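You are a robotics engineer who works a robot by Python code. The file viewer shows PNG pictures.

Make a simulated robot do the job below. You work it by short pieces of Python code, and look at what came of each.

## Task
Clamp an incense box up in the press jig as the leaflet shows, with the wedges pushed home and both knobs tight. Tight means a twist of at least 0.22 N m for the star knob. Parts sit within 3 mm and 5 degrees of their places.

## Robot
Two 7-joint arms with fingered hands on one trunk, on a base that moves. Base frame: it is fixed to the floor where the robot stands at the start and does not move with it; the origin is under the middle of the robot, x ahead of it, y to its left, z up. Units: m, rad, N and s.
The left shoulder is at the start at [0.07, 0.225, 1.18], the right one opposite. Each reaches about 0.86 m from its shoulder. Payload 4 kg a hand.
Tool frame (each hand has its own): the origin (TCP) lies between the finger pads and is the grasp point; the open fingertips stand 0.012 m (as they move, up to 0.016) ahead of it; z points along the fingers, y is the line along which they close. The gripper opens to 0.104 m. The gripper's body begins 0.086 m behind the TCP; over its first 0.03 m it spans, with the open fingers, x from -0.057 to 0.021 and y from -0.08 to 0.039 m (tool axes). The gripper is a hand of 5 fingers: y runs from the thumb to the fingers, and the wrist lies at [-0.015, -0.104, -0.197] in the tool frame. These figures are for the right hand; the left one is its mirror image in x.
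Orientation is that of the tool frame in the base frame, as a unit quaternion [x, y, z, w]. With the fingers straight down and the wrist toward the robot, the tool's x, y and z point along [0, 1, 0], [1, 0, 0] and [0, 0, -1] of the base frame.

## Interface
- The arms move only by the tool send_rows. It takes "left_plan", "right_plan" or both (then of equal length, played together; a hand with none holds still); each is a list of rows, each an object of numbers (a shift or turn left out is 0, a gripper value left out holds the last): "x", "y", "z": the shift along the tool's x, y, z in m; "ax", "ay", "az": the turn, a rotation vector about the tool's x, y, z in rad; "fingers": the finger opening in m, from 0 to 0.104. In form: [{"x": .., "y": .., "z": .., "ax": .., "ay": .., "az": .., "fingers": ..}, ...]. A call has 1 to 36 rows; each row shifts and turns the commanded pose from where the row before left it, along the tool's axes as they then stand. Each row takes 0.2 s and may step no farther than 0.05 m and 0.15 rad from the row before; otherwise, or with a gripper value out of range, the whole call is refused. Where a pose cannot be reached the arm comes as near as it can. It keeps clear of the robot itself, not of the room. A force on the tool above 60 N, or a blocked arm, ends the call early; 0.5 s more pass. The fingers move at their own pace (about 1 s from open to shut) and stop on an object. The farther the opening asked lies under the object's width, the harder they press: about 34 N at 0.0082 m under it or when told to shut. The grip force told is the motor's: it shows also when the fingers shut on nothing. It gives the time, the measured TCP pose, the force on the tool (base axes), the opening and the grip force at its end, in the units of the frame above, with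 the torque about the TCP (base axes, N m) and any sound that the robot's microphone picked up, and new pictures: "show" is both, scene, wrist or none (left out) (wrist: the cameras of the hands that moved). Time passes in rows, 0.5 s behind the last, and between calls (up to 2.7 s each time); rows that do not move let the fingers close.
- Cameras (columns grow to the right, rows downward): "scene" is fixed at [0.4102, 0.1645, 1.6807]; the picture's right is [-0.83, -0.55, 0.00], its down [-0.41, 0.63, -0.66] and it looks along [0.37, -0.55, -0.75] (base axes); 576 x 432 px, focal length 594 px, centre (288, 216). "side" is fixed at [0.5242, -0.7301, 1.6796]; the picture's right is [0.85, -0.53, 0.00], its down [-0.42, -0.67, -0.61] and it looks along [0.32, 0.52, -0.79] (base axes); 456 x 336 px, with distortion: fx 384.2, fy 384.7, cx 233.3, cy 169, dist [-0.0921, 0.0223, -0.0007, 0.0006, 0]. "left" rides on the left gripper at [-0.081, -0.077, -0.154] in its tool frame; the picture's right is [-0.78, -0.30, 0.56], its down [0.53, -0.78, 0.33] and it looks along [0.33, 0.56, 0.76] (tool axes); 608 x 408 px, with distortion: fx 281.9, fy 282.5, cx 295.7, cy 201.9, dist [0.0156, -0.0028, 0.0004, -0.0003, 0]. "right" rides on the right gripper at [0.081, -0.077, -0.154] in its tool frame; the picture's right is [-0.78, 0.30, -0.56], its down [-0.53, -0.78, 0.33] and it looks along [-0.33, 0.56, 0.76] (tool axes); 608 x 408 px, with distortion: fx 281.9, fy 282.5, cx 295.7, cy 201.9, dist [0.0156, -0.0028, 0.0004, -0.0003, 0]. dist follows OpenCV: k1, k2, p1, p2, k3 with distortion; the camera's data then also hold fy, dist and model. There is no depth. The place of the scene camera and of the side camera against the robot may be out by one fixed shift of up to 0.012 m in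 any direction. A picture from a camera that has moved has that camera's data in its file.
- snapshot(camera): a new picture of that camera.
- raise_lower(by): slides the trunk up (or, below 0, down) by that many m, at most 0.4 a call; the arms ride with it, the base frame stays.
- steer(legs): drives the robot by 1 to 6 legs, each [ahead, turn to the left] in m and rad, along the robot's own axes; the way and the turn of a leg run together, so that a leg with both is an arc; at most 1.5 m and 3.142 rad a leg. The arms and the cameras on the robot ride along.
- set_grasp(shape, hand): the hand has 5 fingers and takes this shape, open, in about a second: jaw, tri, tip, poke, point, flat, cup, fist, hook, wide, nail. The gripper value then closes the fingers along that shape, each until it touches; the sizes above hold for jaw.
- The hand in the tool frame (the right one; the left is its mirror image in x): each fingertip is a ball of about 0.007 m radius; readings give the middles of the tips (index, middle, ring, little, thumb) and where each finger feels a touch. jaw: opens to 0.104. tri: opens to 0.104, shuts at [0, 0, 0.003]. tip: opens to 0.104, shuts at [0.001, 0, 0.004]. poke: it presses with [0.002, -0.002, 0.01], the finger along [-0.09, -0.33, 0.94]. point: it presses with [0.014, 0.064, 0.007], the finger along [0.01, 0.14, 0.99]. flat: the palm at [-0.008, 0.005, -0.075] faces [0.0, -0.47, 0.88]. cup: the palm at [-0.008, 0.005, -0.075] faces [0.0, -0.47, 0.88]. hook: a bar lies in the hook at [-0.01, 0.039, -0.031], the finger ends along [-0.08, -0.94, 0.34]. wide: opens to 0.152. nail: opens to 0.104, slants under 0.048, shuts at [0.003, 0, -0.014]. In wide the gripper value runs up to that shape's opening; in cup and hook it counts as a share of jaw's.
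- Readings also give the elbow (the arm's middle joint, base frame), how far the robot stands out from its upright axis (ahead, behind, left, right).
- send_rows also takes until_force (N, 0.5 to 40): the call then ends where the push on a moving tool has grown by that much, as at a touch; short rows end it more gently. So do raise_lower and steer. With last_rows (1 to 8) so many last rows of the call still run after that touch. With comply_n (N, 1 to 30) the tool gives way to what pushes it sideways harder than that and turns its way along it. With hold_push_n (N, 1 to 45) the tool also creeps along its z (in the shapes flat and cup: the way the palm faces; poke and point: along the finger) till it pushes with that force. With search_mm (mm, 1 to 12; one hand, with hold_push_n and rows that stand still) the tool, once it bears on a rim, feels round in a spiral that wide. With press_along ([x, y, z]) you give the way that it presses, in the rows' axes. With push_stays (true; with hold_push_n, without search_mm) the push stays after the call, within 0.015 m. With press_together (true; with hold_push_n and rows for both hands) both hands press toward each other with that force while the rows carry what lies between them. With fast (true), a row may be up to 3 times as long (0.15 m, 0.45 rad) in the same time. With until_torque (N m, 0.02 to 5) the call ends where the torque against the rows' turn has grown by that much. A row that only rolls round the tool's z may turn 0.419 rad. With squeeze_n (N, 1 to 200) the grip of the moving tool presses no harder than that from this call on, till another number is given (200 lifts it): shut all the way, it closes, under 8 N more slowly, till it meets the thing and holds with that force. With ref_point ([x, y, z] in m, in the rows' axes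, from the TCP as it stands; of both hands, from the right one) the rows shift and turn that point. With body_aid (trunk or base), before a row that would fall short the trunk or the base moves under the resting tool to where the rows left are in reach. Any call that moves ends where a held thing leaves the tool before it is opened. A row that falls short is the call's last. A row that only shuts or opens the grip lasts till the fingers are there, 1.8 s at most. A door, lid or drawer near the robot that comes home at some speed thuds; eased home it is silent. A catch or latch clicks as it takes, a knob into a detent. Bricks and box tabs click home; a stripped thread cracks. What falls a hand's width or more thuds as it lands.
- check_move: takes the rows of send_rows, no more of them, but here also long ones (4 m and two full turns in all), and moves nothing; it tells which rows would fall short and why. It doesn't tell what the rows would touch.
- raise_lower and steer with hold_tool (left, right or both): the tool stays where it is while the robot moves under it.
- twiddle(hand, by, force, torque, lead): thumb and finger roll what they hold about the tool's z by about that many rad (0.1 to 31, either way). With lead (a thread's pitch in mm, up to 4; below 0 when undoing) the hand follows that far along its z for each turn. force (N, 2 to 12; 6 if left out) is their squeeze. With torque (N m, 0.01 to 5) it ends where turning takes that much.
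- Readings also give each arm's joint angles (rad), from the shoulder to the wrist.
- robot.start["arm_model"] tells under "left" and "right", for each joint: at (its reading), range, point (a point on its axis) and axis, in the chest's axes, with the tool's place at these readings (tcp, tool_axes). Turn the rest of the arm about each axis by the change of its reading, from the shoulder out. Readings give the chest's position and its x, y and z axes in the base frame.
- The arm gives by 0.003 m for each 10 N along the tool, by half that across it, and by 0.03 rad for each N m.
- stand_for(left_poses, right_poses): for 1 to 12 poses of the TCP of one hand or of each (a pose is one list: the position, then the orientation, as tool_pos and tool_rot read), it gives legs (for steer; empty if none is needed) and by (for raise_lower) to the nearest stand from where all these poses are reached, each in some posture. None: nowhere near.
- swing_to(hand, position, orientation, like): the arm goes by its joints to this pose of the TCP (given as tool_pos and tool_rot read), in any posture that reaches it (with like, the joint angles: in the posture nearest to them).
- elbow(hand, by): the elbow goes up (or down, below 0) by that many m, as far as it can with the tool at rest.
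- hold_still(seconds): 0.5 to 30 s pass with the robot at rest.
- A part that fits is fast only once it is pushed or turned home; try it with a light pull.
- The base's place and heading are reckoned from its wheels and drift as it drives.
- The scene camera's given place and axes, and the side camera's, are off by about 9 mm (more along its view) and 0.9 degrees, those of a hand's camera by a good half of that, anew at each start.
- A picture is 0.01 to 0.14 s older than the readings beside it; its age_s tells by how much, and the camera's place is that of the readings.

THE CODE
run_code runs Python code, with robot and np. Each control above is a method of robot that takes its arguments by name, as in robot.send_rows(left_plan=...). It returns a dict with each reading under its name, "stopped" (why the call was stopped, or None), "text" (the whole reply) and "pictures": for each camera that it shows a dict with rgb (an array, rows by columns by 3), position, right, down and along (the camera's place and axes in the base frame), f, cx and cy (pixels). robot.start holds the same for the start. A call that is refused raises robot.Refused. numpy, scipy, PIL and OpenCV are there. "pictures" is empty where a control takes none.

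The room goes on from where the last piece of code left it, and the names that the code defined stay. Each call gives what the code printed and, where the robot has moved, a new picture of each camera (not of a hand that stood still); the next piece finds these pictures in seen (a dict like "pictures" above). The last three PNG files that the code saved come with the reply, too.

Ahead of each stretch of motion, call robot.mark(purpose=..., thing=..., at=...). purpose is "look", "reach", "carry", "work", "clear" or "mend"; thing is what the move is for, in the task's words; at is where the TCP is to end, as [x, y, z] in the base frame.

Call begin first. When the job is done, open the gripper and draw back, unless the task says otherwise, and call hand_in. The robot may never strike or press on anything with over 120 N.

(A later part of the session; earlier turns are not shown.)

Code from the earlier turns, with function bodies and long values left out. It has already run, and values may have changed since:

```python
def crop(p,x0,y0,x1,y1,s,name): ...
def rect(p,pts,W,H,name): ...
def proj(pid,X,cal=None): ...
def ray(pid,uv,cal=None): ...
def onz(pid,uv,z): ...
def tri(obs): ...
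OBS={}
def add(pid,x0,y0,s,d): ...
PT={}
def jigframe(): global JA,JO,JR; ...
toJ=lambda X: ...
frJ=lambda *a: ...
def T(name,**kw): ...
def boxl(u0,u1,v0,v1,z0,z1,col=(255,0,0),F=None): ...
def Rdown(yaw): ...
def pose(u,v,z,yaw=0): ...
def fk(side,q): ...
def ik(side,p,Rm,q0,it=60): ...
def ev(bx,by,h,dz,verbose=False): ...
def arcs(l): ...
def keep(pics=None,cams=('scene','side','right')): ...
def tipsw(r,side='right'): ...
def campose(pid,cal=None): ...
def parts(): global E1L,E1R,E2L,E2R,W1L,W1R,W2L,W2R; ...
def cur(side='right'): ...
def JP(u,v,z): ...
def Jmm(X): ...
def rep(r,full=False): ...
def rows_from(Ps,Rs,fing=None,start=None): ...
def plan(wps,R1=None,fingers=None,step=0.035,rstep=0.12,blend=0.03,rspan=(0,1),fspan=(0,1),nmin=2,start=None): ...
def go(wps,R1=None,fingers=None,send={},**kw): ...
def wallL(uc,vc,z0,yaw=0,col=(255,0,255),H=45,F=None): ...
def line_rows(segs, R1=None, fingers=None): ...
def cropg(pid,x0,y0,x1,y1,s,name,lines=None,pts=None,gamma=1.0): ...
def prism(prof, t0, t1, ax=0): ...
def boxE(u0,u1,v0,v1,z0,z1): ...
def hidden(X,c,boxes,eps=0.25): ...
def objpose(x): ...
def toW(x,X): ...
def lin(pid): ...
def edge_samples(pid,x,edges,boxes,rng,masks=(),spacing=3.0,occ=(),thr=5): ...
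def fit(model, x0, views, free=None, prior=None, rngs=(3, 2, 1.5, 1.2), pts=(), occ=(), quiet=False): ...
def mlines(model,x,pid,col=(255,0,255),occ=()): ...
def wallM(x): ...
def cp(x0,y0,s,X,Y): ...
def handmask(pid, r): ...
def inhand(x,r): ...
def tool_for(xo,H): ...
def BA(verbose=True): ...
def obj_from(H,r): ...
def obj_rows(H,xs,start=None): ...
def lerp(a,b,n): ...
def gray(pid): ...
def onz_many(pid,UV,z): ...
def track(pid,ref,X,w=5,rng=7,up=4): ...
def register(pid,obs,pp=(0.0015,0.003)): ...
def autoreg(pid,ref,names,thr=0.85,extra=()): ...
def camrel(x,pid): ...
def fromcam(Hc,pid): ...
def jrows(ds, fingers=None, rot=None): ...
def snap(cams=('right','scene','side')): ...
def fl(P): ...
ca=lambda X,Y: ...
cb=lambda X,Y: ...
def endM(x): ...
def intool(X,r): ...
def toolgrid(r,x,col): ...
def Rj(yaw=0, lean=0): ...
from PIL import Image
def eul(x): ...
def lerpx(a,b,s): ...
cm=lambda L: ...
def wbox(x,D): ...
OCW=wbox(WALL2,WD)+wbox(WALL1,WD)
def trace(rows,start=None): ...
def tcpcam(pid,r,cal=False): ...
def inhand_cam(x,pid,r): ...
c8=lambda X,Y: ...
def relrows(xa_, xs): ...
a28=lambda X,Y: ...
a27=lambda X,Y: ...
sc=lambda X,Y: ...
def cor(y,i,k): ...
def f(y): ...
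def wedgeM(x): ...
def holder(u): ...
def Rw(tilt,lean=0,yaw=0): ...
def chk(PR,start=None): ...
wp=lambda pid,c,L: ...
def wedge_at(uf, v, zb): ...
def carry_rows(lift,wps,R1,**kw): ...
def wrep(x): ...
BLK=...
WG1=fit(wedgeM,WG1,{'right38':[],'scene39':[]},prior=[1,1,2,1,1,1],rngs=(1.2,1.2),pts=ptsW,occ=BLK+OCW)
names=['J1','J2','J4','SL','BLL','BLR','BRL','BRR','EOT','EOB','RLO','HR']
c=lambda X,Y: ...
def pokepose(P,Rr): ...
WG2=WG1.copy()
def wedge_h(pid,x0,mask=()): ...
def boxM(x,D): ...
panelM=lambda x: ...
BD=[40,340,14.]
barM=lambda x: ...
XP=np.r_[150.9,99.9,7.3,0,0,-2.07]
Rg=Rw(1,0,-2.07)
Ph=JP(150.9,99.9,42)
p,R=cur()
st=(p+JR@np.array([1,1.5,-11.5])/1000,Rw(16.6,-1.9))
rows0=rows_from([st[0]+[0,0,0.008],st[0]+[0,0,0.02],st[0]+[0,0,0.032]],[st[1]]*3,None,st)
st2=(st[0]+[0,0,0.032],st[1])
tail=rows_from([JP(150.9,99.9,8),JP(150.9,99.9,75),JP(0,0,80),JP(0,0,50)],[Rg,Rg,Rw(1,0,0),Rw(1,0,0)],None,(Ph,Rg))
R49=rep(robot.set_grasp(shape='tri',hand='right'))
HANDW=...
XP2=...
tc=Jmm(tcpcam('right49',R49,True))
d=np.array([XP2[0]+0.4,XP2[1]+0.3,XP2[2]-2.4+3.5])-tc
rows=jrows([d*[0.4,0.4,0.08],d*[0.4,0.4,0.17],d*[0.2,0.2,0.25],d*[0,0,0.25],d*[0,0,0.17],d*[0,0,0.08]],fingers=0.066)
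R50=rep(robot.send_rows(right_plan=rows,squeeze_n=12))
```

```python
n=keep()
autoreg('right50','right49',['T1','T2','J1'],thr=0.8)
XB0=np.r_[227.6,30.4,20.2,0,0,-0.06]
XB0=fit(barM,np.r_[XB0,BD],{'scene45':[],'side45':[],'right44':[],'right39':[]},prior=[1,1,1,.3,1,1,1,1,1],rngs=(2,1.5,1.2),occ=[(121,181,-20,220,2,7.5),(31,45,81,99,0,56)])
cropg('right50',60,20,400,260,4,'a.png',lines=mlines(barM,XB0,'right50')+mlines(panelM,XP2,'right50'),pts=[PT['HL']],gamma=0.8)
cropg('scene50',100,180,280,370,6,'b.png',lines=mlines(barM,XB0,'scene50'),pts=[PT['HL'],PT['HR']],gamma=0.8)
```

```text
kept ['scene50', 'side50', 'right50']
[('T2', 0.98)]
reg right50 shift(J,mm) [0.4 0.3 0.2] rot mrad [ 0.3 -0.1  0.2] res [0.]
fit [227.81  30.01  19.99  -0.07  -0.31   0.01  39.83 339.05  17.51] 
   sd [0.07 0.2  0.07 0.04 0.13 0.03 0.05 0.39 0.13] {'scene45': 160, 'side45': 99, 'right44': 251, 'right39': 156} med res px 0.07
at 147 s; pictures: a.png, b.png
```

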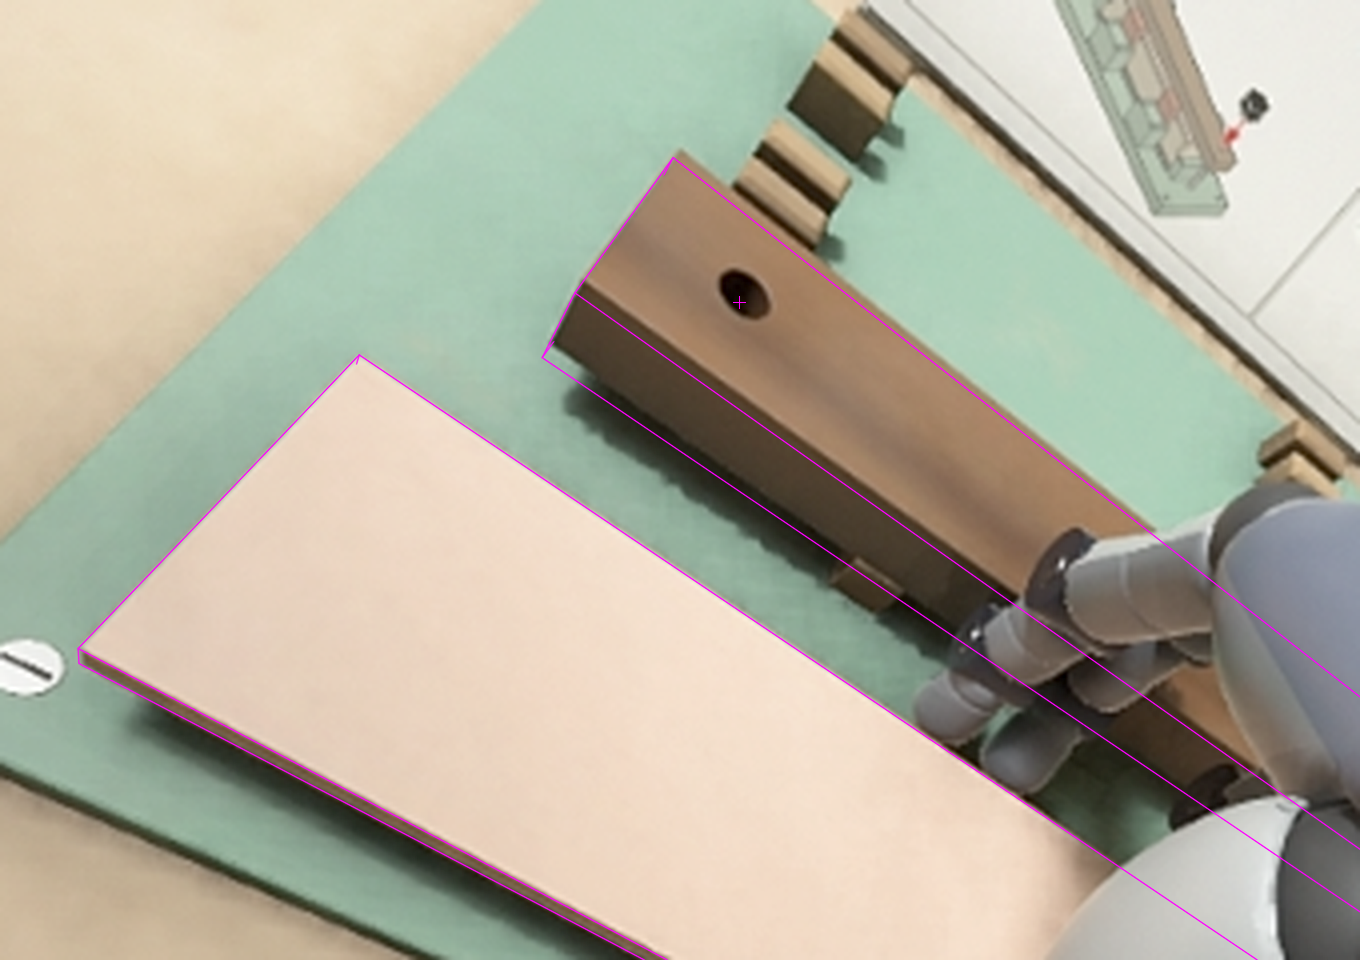

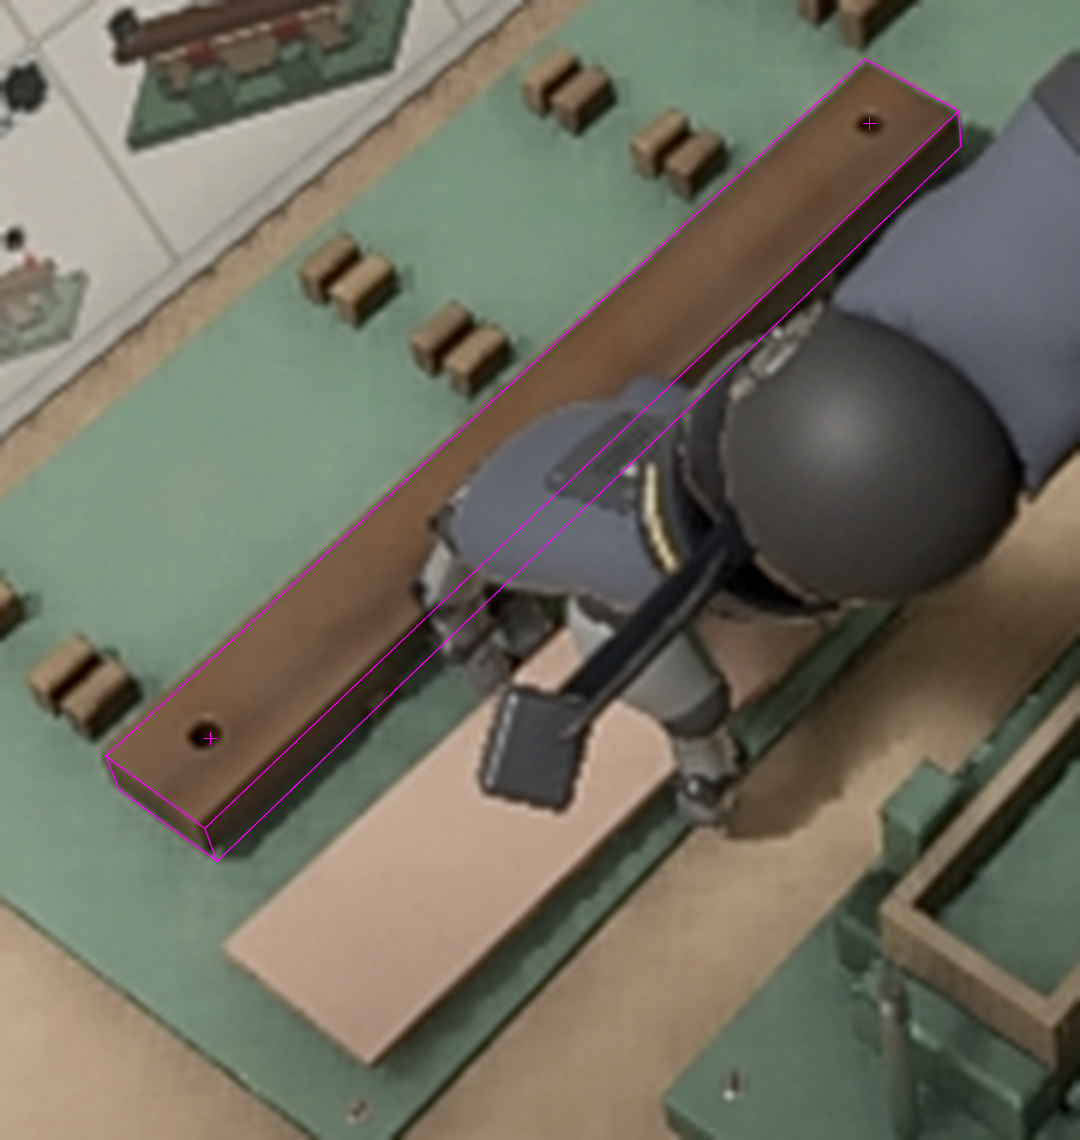

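```python
R51=rep(robot.send_rows(right_plan=[{'fingers':0.057},{'fingers':0.0}],squeeze_n=12,show='wrist'))
n=keep(R51['pictures'])
print(np.round(Jmm(tipsw(R51)),1))
autoreg('right51','right49',['T1','T2'],thr=0.8)
HANDP=[[(283,180),(320,145),(380,135),(608,260),(608,408),(420,408),(395,310),(335,345),(255,340),(250,290),(300,270),(315,240),(330,225),(290,225)]]
XP3=fit(panelM,XP2,{'right51':HANDP},free=[0,1,5],prior=[2,2,1,.3,1,2],rngs=(4,3,2,1.5,1.2))
XP3=fit(panelM,XP3,{'right51':HANDP},prior=[1,1,1,1,1,1],rngs=(1.5,1.2))
cropg('right51',60,90,420,370,3.7,'a.png',lines=mlines(panelM,XP3,'right51'),gamma=0.8)
```

```text
t 148.6 stopped: None | TCP(J) [151.2 102.1   8. ] rot(J)deg [-0.14 -0.98 -2.12] F(J) [0.1 0.7 0. ] T [ 0.01  0.01 -0.02] open 0.0526 gripF 11.8
    right_mean force: [0.05, 0.05, 0.02]
    right_fingertips: [[0.0082, 0.0339, 0.0041], [-0.0088, 0.0334, 0.0036], [-0.025, -0.0069, -0.0615], [-0.0366, -0.0068, -0.0659], [-0.0001, -0.0352, 0.0029]]
    right_touch: [[0.0081, 0.0286, 0.0038], [-0.009, 0.0275, 0.0036], -, -, [0.0002, -0.0302, 0.0026]]
    right_joint angles: [0.834, 1.0, -1.59, 1.792, 0.215, -0.991, 1.672]
    right_elbow: [0.644, -0.4741, 1.1602]
    right joints allow a turn about the tool's z of: [2.269, -6.109]
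    trunk travel left (down, up): [-0.789, 0.151]
kept ['right51']
[[185.5 109.    4.5]
 [184.3  92.    5. ]
 [142.4  77.5  69.5]
 [142.   65.9  73.9]
 [116.1 103.3   4.5]]
[('T2', 0.98)]
reg right51 shift(J,mm) [0.4 0.5 0.3] rot mrad [ 0.4 -0.1  0.3] res [0.]
fit [150.27 100.41   7.55  -0.16  -0.66  -2.2 ] 
   sd [0.03 0.03 0.02] {'right51': 252} med res px 0.13
fit [149.96 100.05   8.22   0.29  -0.12  -2.04] 
   sd [0.1  0.12 0.21 0.18 0.27 0.07] {'right51': 252} med res px 0.08
at 149 s; pictures: scene, right, side, a.png
```

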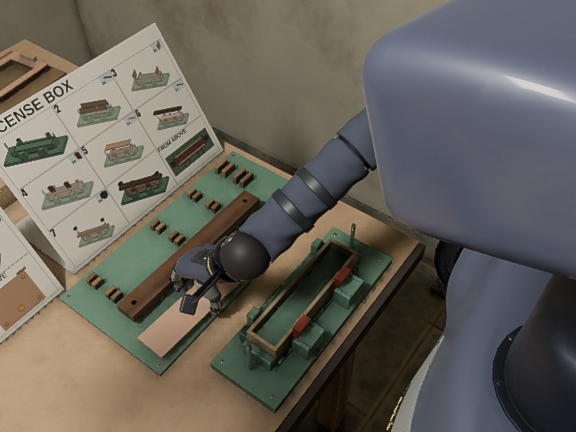

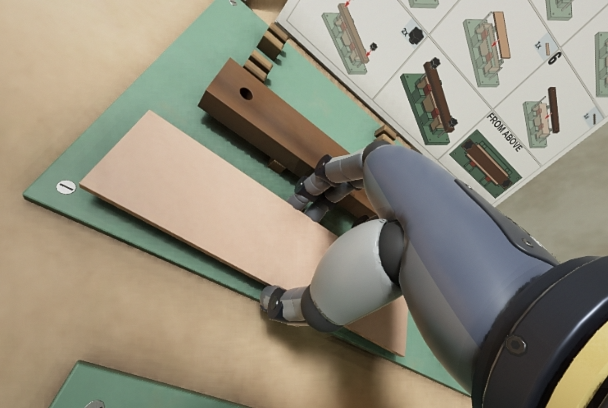

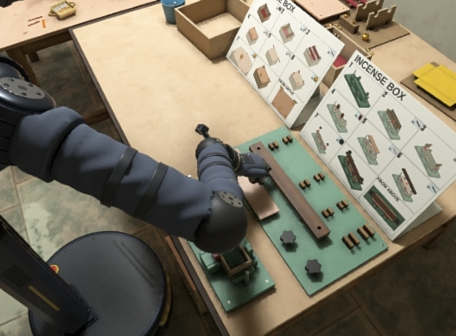

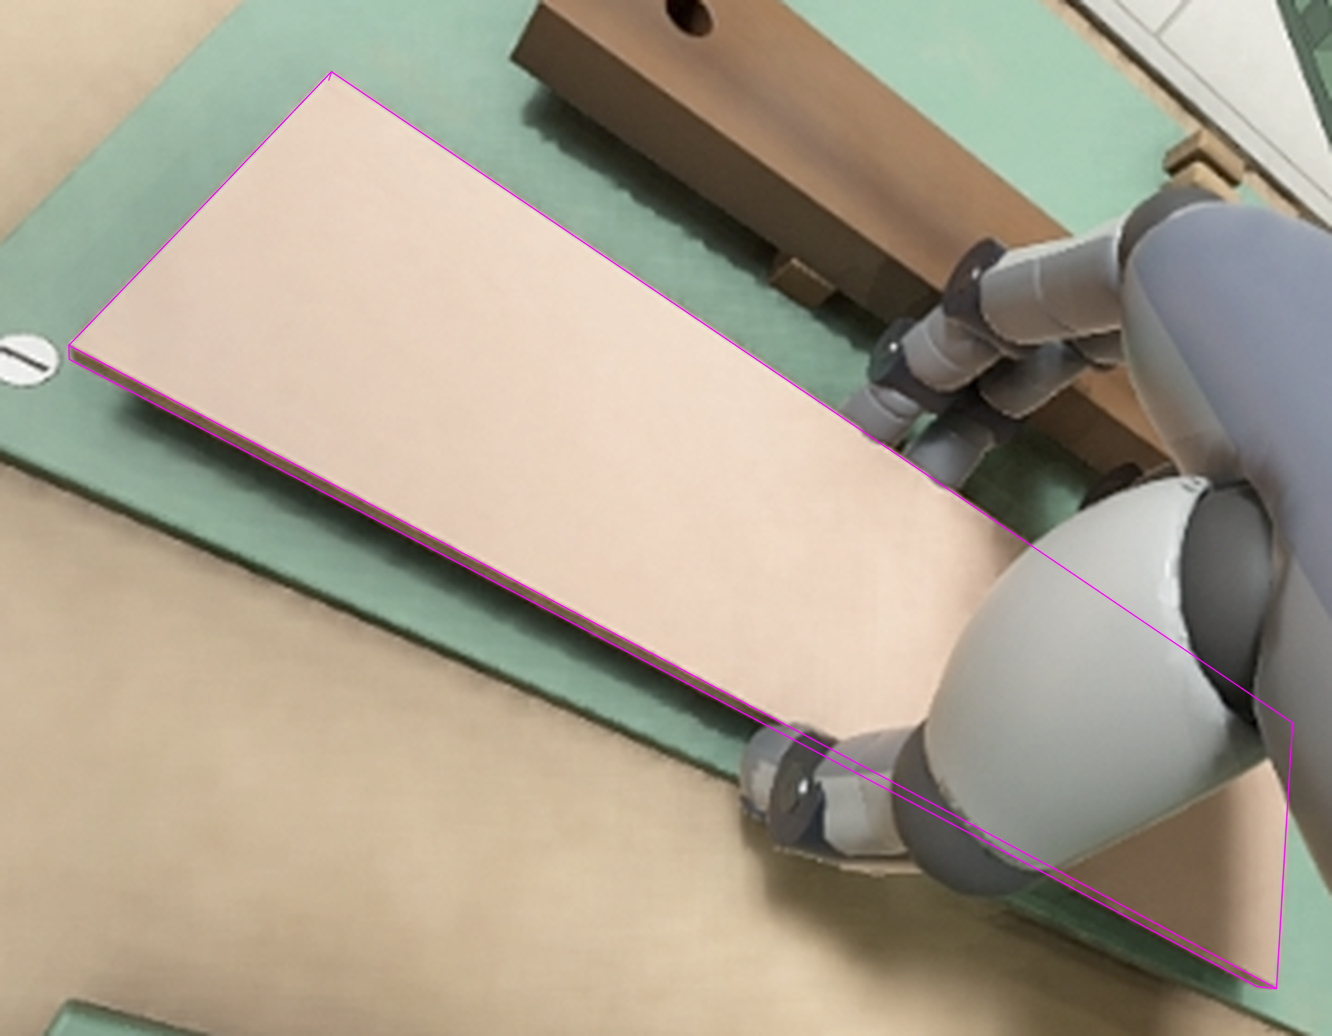

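```python
Hp=inhand_cam(XP3,'right51',R51); print(Hp[0]*1000)
xh=np.r_[0.8,0.1,68,0,0,0]
Ph,Rh=tool_for(xh,Hp); print(Jmm(Ph))
p,R=cur()
rows=carry_rows([2,5,8],[JP(148,85,70),JP(85,5,86),JP(10,0.5,84),Ph],Rh,step=0.028,blend=0.04,rspan=(0.2,0.8))
for p_,R_ in trace(rows): print(np.round(Jmm(p_)),end='; ')
print(len(rows),robot.check_move(right_plan=rows+jrows([(0,0,-20)]))['text'][:100])
robot.mark(purpose='carry',thing='panel',at=[float(v) for v in Ph-np.array([0,0,0.017])])
R52=rep(robot.send_rows(right_plan=rows,show='wrist'))
```

```text
[-1.1557 -1.4064 -0.1328]
[ 2.2098  1.2528 67.88  ]
[151. 102.  10.]; [151. 102.  15.]; [151. 102.  23.]; [150.  97.  37.]; [147.  88.  53.]; [136.  71.  70.]; [120.  50.  77.]; [103.  29.  81.]; [82. 12. 84.]; [56.  4. 85.]; [31.  2. 84.]; [13.  1. 78.]; [ 4.  1. 71.]; [ 2.  1. 68.]; 14 every row is in reach
right fingertips at the last pose, as now bent (base frame): [[0.751, -0.316, 
t 151.9 stopped: None | TCP(J) [ 0.7  1.  69.1] rot(J)deg [-0.56 -0.58 -0.09] F(J) [ 1.5  0.3 -1.5] T [ 0.001 -0.02   0.02 ] open 0.0519 gripF 12.1
    right_fingertips: [[0.0087, 0.0329, 0.004], [-0.0086, 0.0332, 0.0036], [-0.0252, -0.0049, -0.0658], [-0.0364, -0.0048, -0.0708], [0.0008, -0.0356, 0.0031]]
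    right_touch: [[0.009, 0.0283, 0.0038], [-0.0089, 0.0288, 0.0043], -, -, [0.0014, -0.029, 0.0031]]
    right_joint angles: [0.63, 1.515, -1.651, 2.313, -0.103, -0.972, 1.857]
    right_elbow: [0.5418, -0.5595, 1.2609]
    right joints allow a turn about the tool's z of: [1.745, -0.698]
    trunk travel left (down, up): [-0.789, 0.151]
at 152 s; pictures: scene, right, side
```

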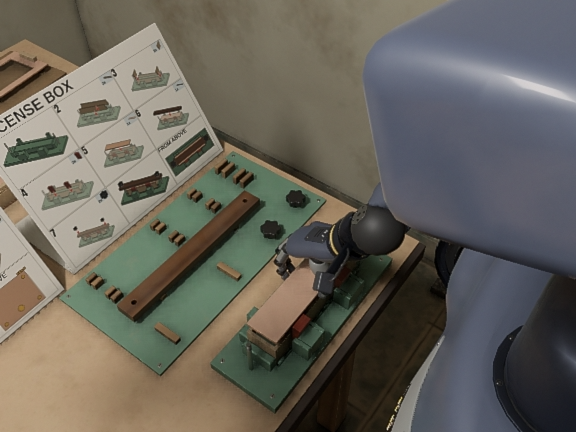

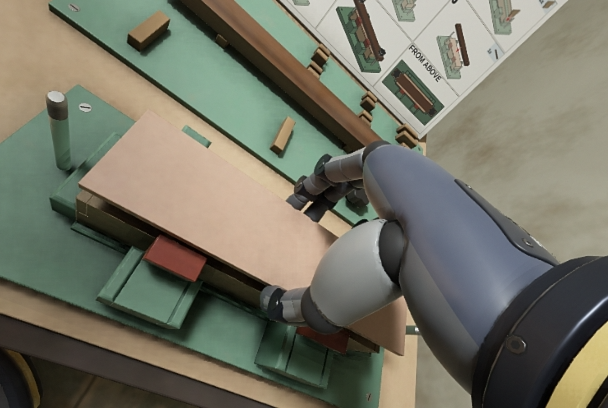

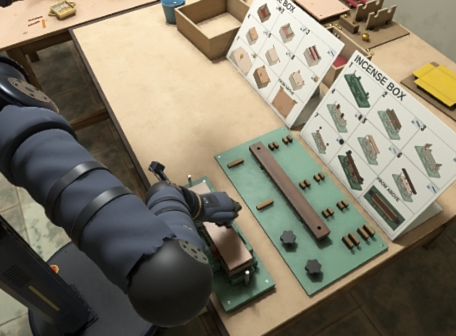

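```python
n=keep(); print(n)
xp=fromcam(camrel(XP3,'right51'),'right52'); print(xp)
WH1=WG1.copy(); WH1[2]=56.5; WH1[1]=60.5; WH2=WG2.copy(); WH2[2]=56.5; WH2[1]=-59.4
cropg('right52',30,70,250,340,4.6,'a.png',pts=[PT[k] for k in names],lines=mlines(panelM,xp,'right52')+mlines(wedgeM,WH1,'right52',(0,255,255),occ=BLK),gamma=0.7)
cropg('right52',240,270,430,408,6.5,'b.png',pts=[PT[k] for k in names+['SR']],lines=mlines(panelM,xp,'right52')+mlines(wedgeM,WH2,'right52',(0,255,255),occ=BLK),gamma=0.7)
POST=lambda x: (boxE(x[6],x[6]+14,-9,9,-56,0),[(x[6],x[6]+14,-9,9,-56,0)])
cropg('right45',90,50,170,120,14,'c.png',lines=mlines(POST,np.r_[0,90,56,0,0,0,31.3],'right45'),gamma=0.7)
```

```text
kept ['scene52', 'side52', 'right52']
52
[-1.4126 -1.1327 69.0612 -0.2174  0.138  -0.149 ]
at 152 s; pictures: a.png, b.png, c.png
```

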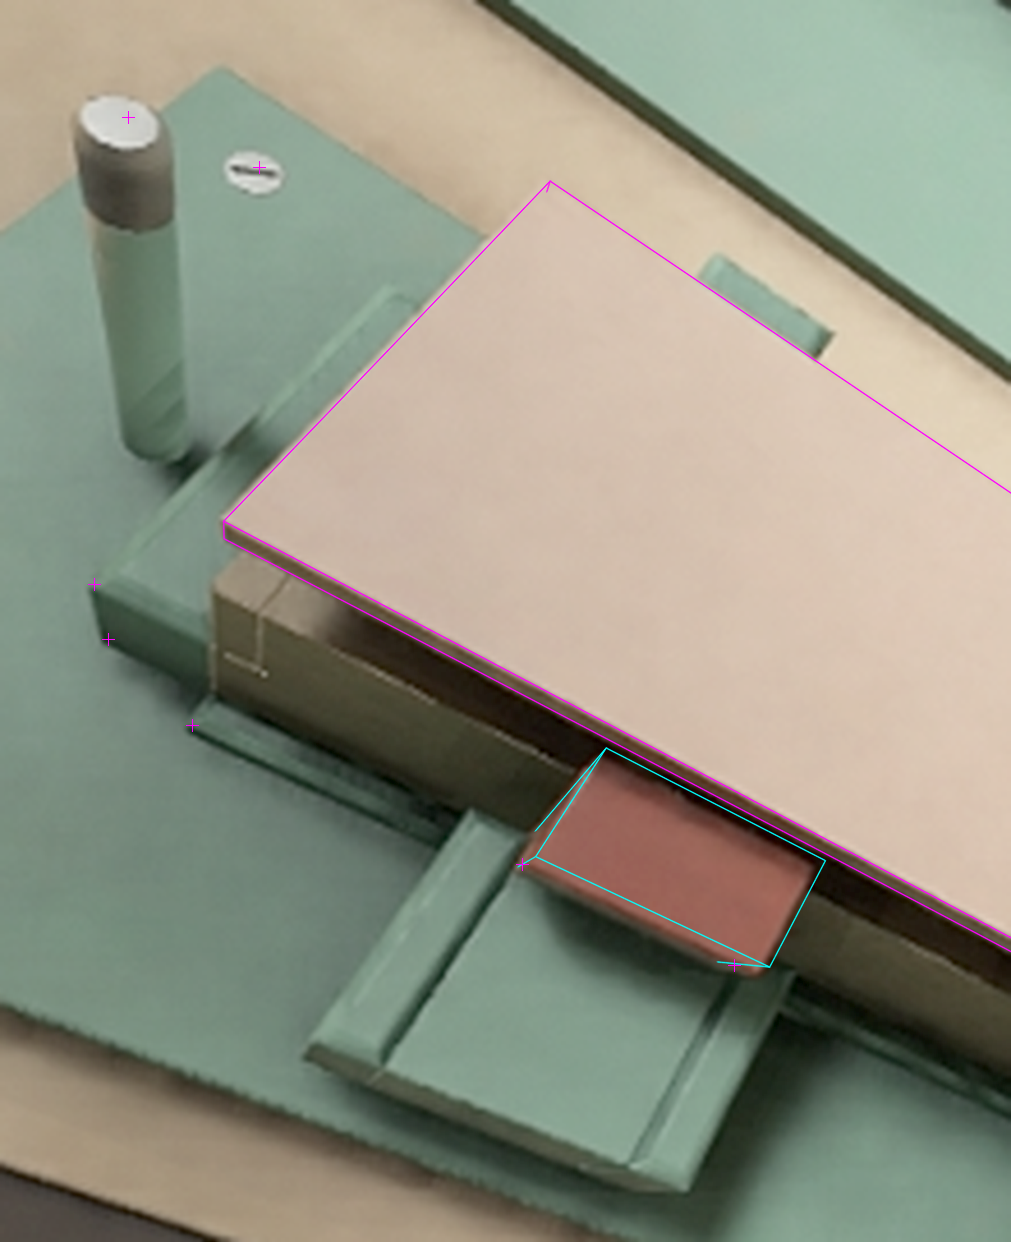

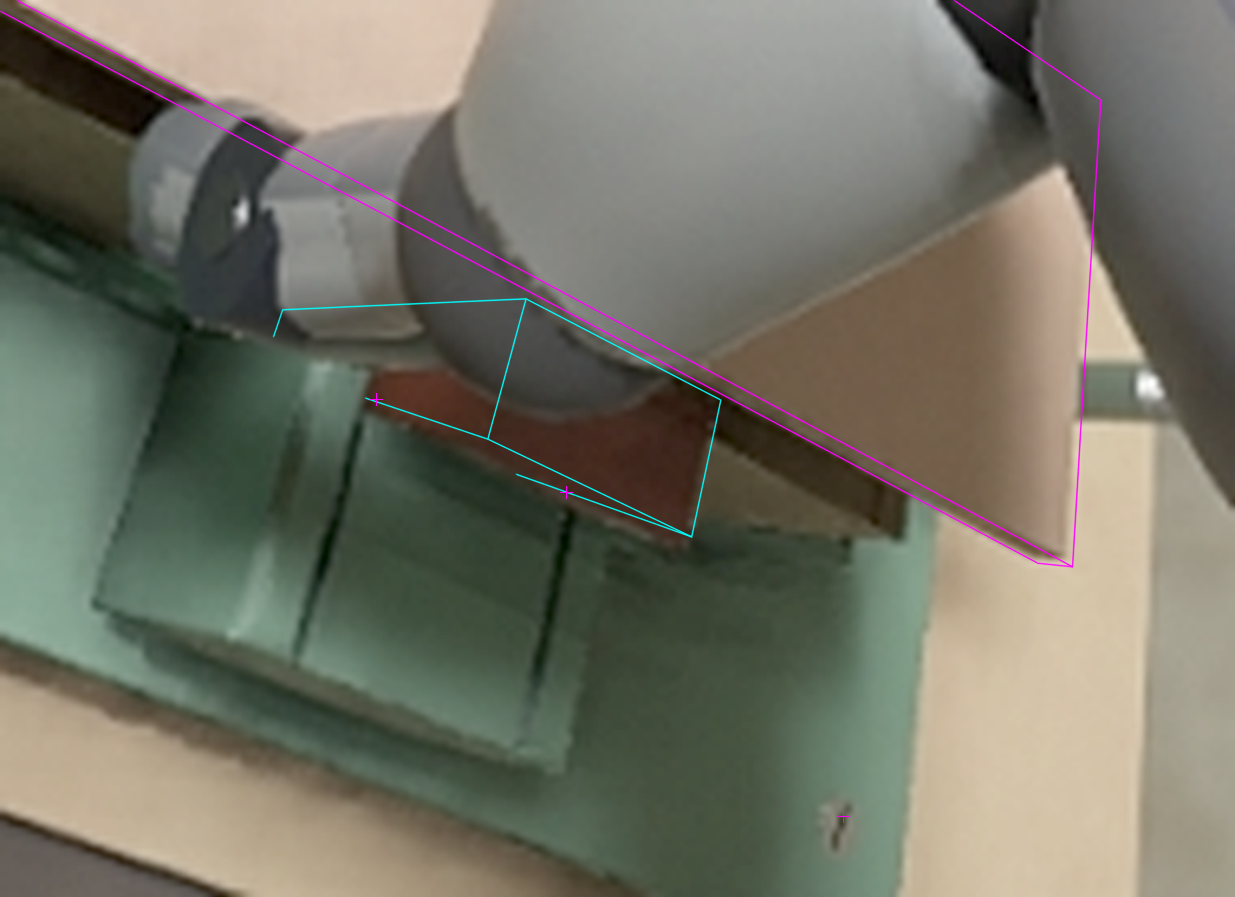

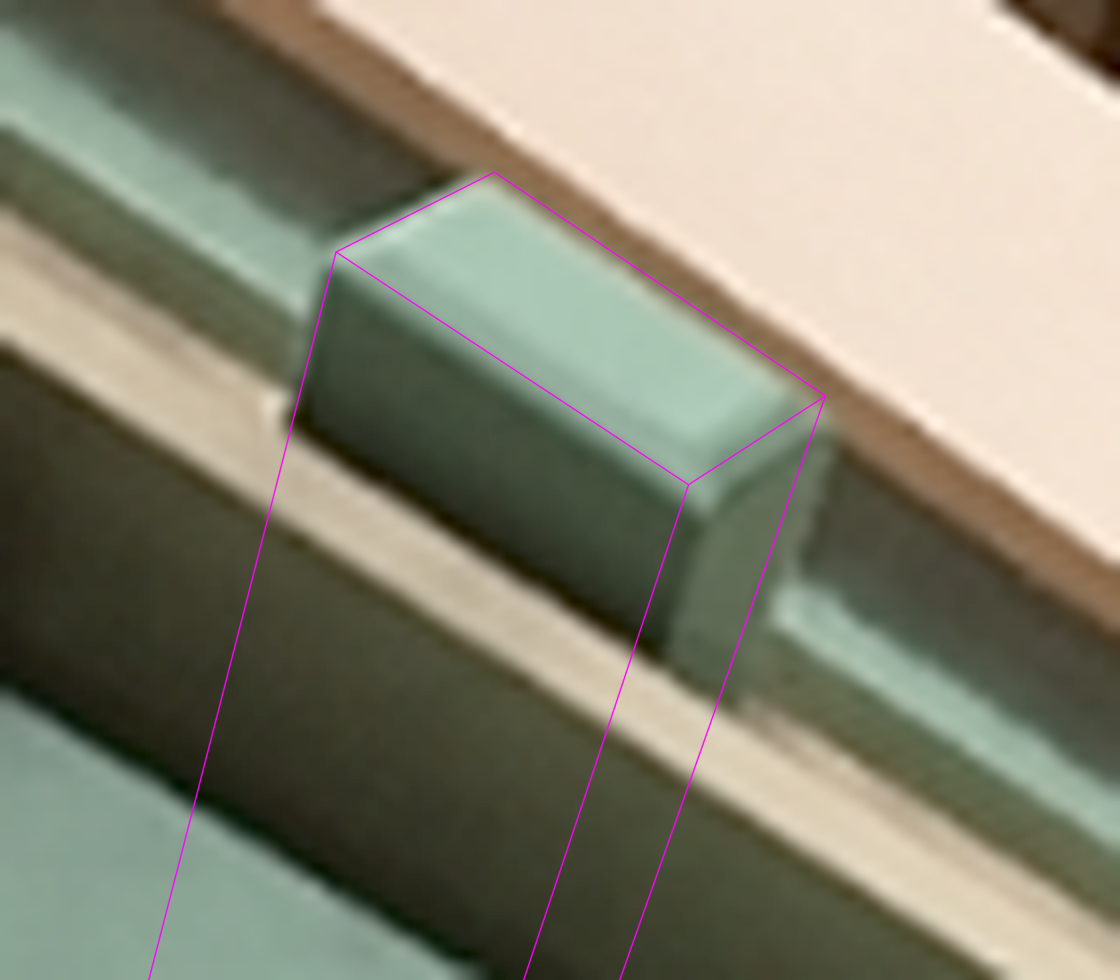

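```python
add('right52',30,70,4.6,{'SL':(120,122),'J1':(254,172)})
add('right52',240,270,6.5,{'J4':(839,826),'BRL':(366,408)})
BA(False)
print({k:(np.round(Jmm(PT[k]),1).tolist(),round(float(np.linalg.norm(proj('right52',PT[k])[0]-OBS[k]['right52'])),1)) for k in OBS if 'right52' in OBS[k]})
ims=[]
for pid in ['right35','right38','right29','right47','right24','right43']:
    q=proj(pid,JP(38,90,50))[0]; x0_,y0_=int(q[0])-22,int(q[1])-22
    cropg(pid,x0_,y0_,x0_+44,y0_+44,10,'t.png',lines=mlines(POST,np.r_[0,90,54,0,0,0,30.0],pid),gamma=0.7); ims.append(np.array(Image.open('t.png'))); print(pid,x0_,y0_)
Image.fromarray(np.vstack([np.hstack(ims[:3]),np.hstack(ims[3:])])).save('a.png')
```

```text
JO [ 0.7168 -0.3234  0.7983] JA -2.18464209721459 cost 111.25164076700062
{'J1': ([46.1, 165.0, 0.1], 0.1), 'J4': ([-55.9, -164.9, -0.0], 0.2), 'SL': ([-0.0, 148.0, 75.5], 0.1), 'BRL': ([-39.7, -44.6, 33.5], 0.3)}
right35 224 136
right38 236 132
right29 296 106
right47 239 150
right24 277 294
right43 137 -28
at 152 s; pictures: t.png, a.png
```

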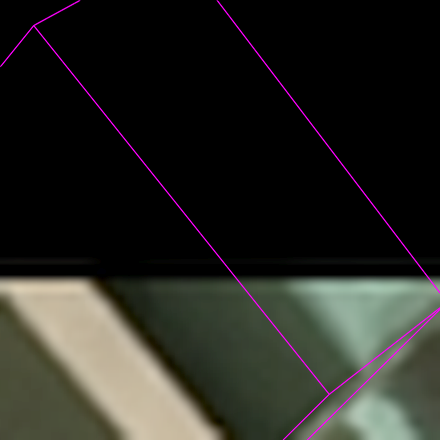

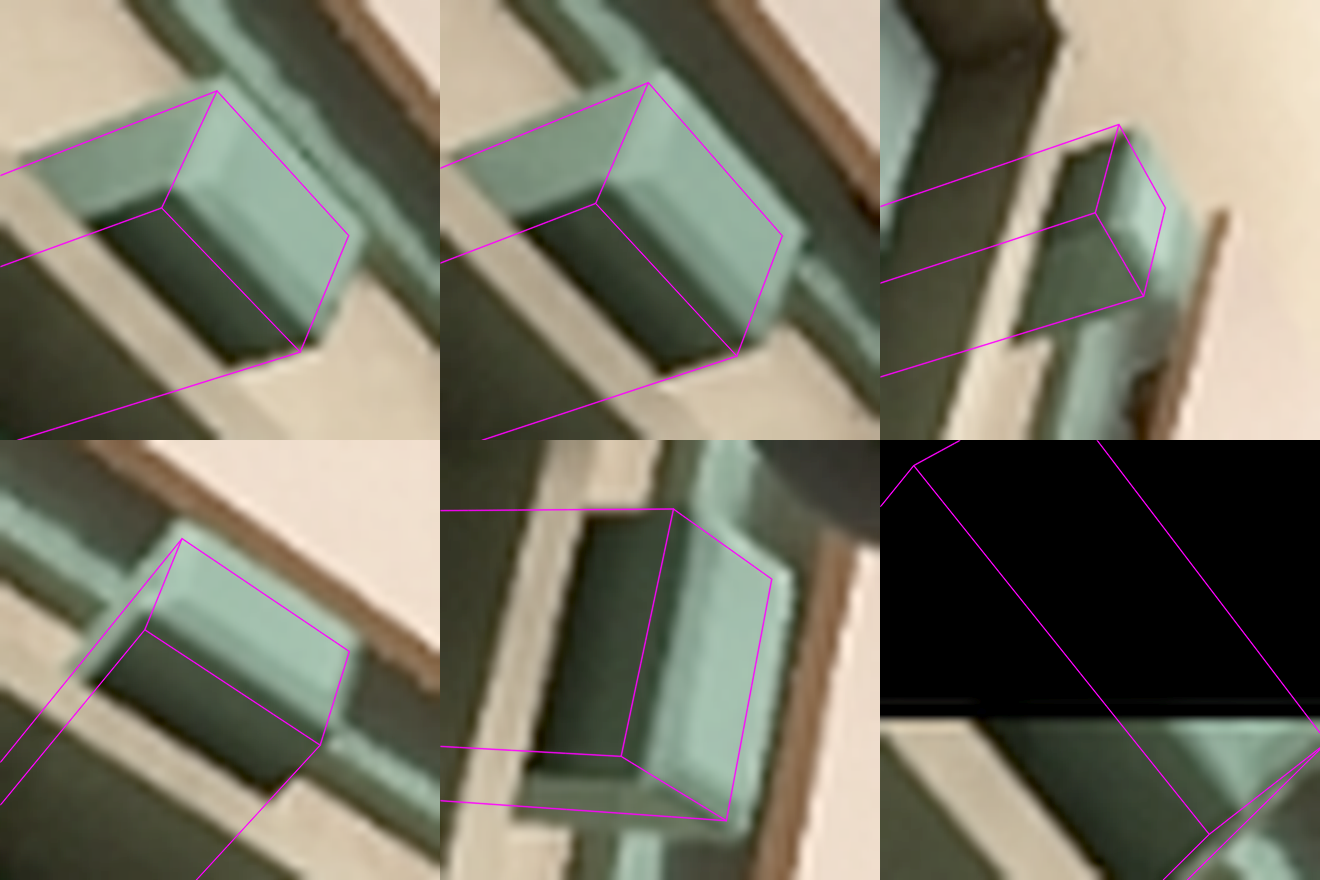

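```python
o={'right35':(224,136),'right38':(236,132),'right29':(296,106),'right47':(239,150),'right24':(277,294)}
A=[(p,cp(*o[p],10,*uv)) for p,uv in [('right35',(170,185)),('right38',(170,182)),('right47',(150,165)),('right24',(242,68))]]+[('right45',cp(90,50,14,325,262))]
B=[(p,cp(*o[p],10,*uv)) for p,uv in [('right35',(315,345)),('right38',(310,348)),('right29',(220,218)),('right47',(322,295)),('right24',(200,338))]]+[('right45',cp(90,50,14,703,515))]
for L in (A,B):
    X=tri(L); print(np.round(Jmm(X),1),[round(float(np.linalg.norm(proj(p,X)[0]-u)),1) for p,u in L])
xp=fromcam(camrel(XP3,'right51'),'right52'); print(xp)
XP4=fit(panelM,xp,{'right52':HANDP,'scene52':[handmask('scene52',R52),[(310,260),(345,260),(345,300),(310,300)]],'side52':[handmask('side52',R52),[(100,150),(215,190),(215,300),(100,300)]]},prior=[1,1,1,1,1,1],rngs=(2,1.5,1.2))
w1=fit(wedgeM,WH1,{'right52':HANDP},free=[0,1],prior=[1,1,3,1,1,1],rngs=(2,1.5,1.2),occ=BLK+OCW)
print(np.round(Jmm(toW(XP4,[(-28.85,60,-4.8),(-28.85,-60,-4.8),(28.85,90,-4.8),(28.85,-90,-4.8)])),1)); wrep(w1)
cropg('right52',30,70,250,340,4.6,'a.png',pts=[PT[k] for k in names],lines=mlines(panelM,XP4,'right52')+mlines(wedgeM,w1,'right52',(0,255,255),occ=BLK),gamma=0.7)
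cropg('scene52',225,235,375,385,7,'b.png',lines=mlines(panelM,XP4,'scene52'),gamma=0.8)
cropg('side52',170,165,280,300,8,'c.png',lines=mlines(panelM,XP4,'side52'),gamma=0.8)
```

```text
[31.6 99.5 54.8] [0.2, 0.5, 0.5, 1.3, 0.3]
[31.2 80.5 54.6] [0.2, 0.0, 0.5, 1.0, 0.9, 0.9]
[-0.5335 -1.5124 69.5243 -0.2141  0.069  -0.07  ]
fit [-0.44 -1.34 69.54  0.31  0.08  0.19] 
   sd [0.07 0.08 0.14 0.12 0.2  0.05] {'right52': 240, 'scene52': 69, 'side52': 42} med res px 0.11
fit [-36.12  60.59  56.5   -0.2   -4.18   0.29] 
   sd [0.05 0.08] {'right52': 51} med res px 0.17
[[-29.5  58.6  65.1]
 [-29.1 -61.4  64.5]
 [ 28.1  88.8  65.2]
 [ 28.7 -91.2  64.2]]
bottom corners [[-29.2, 75.4, 7.5], [-29.1, 45.4, 7.6], [-36.0, 75.4, 7.0], [-35.8, 45.4, 7.1]] top far [[-29.0, 75.6, 57.0], [-28.8, 45.6, 57.1]]
at 152 s; pictures: a.png, b.png, c.png
```

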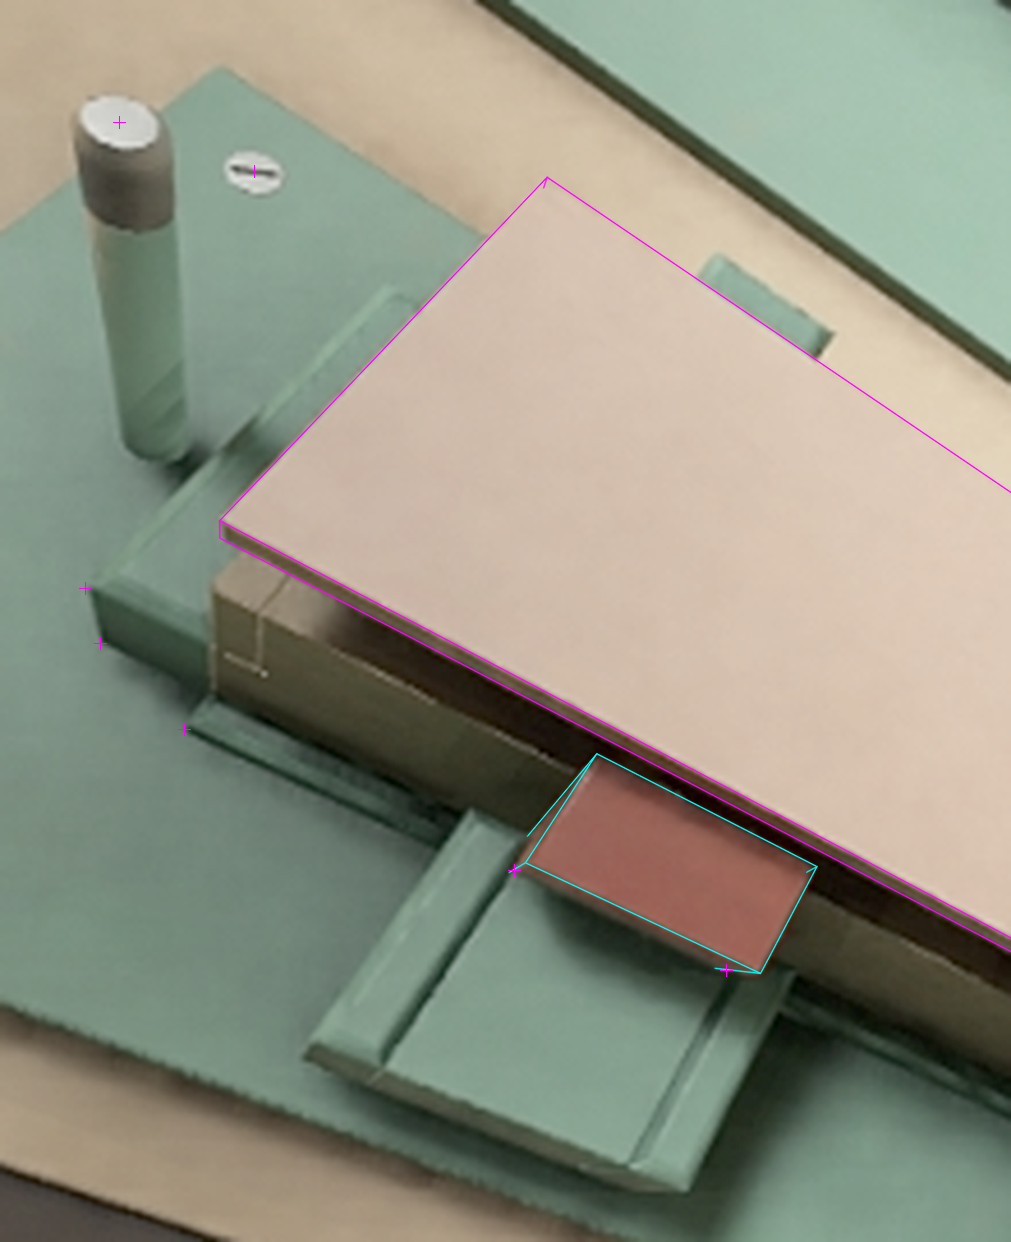

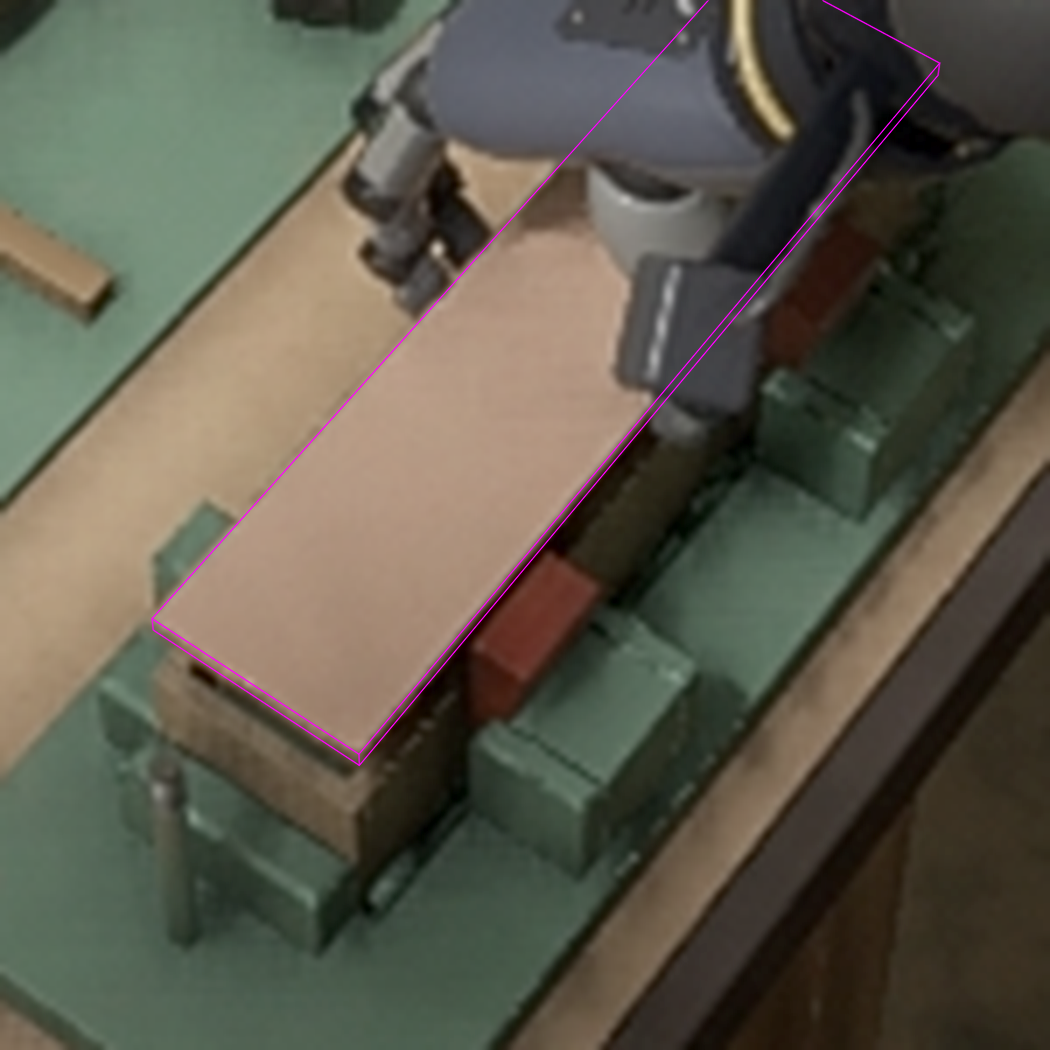

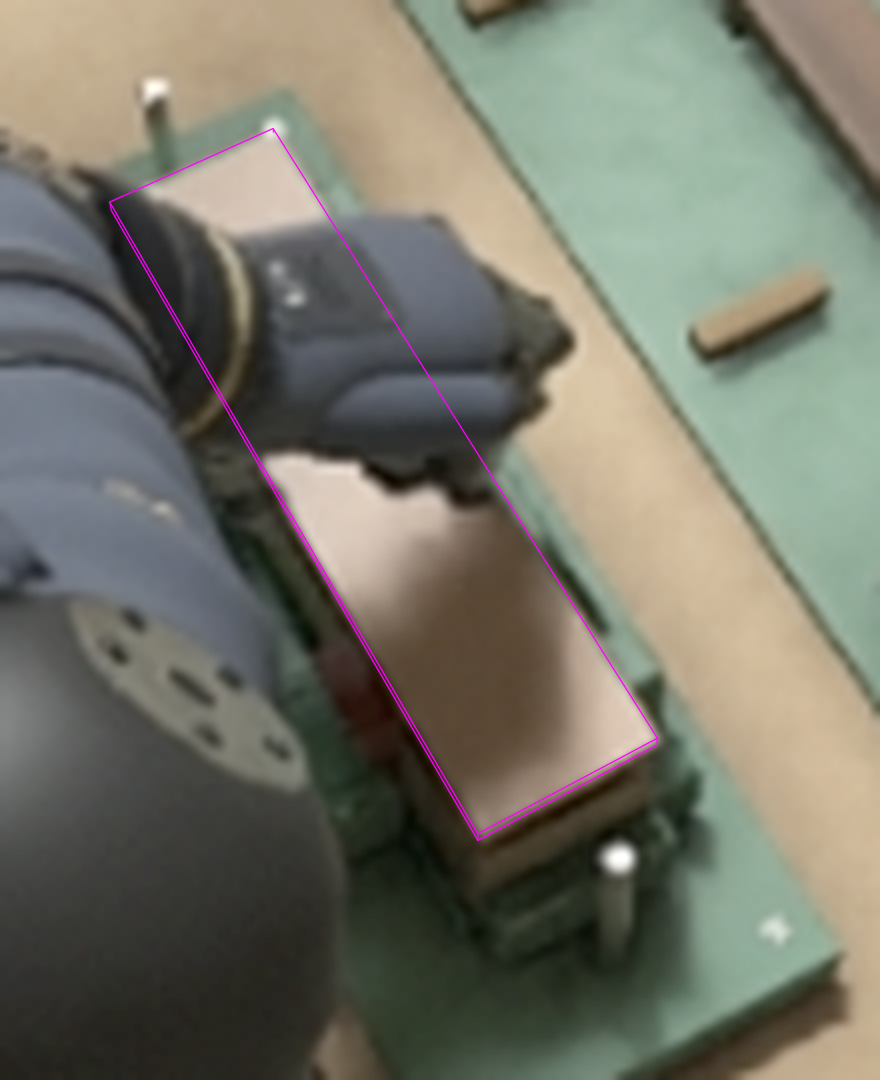

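```python
xs=[]
for s_,u,z in [(0.6,1.0,68),(1,1.0,65.5),(1,1.0,63),(1,1.0,61),(1,1.0,59),(1,1.0,57),(1,0.8,55),(1,0.6,53.3),(1,0.5,52),(1,0.5,51),(1,0.5,50.2)]:
    q=lerpx(XP4,np.r_[u,0.15,z,0.1,0,0.03],s_); q[2]=z; xs.append(q)
R53=rep(robot.send_rows(right_plan=relrows(XP4,xs),until_force=2.5,show='wrist'))
```

```text
t 154.0 stopped: stopped in row 8 (right hand): the force on the tool changed by as much as was asked; the commanded pose now lies on the row's line, as far along as the tool got | TCP(J) [ 1.8  1.6 55.2] rot(J)deg [-0.56 -0.58 -0.08] F(J) [-0.8 -0.5 -0.9] T [ 0.03   0.001 -0.02 ] open 0.0519 gripF 11.7
    right_fingertips: [[0.0077, 0.0325, 0.004], [-0.0084, 0.0325, 0.0036], [-0.025, -0.0042, -0.0647], [-0.0364, -0.0048, -0.0708], [0.0008, -0.0356, 0.0031]]
    right_touch: [[0.0088, 0.0275, 0.0032], [-0.009, 0.0288, 0.0037], -, -, [0.0007, -0.0302, 0.0029]]
    right_joint angles: [0.614, 1.478, -1.655, 2.274, -0.126, -0.972, 1.876]
    right_elbow: [0.5458, -0.5575, 1.2501]
    right joints allow a turn about the tool's z of: [1.745, -0.698]
    trunk travel left (down, up): [-0.788, 0.152]
    stopped in row 8 (right hand): the force on the tool changed by as much as was asked; the commanded pose now lies on the row's line, as far along as the tool got
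at 154 s; pictures: scene, right, side
```

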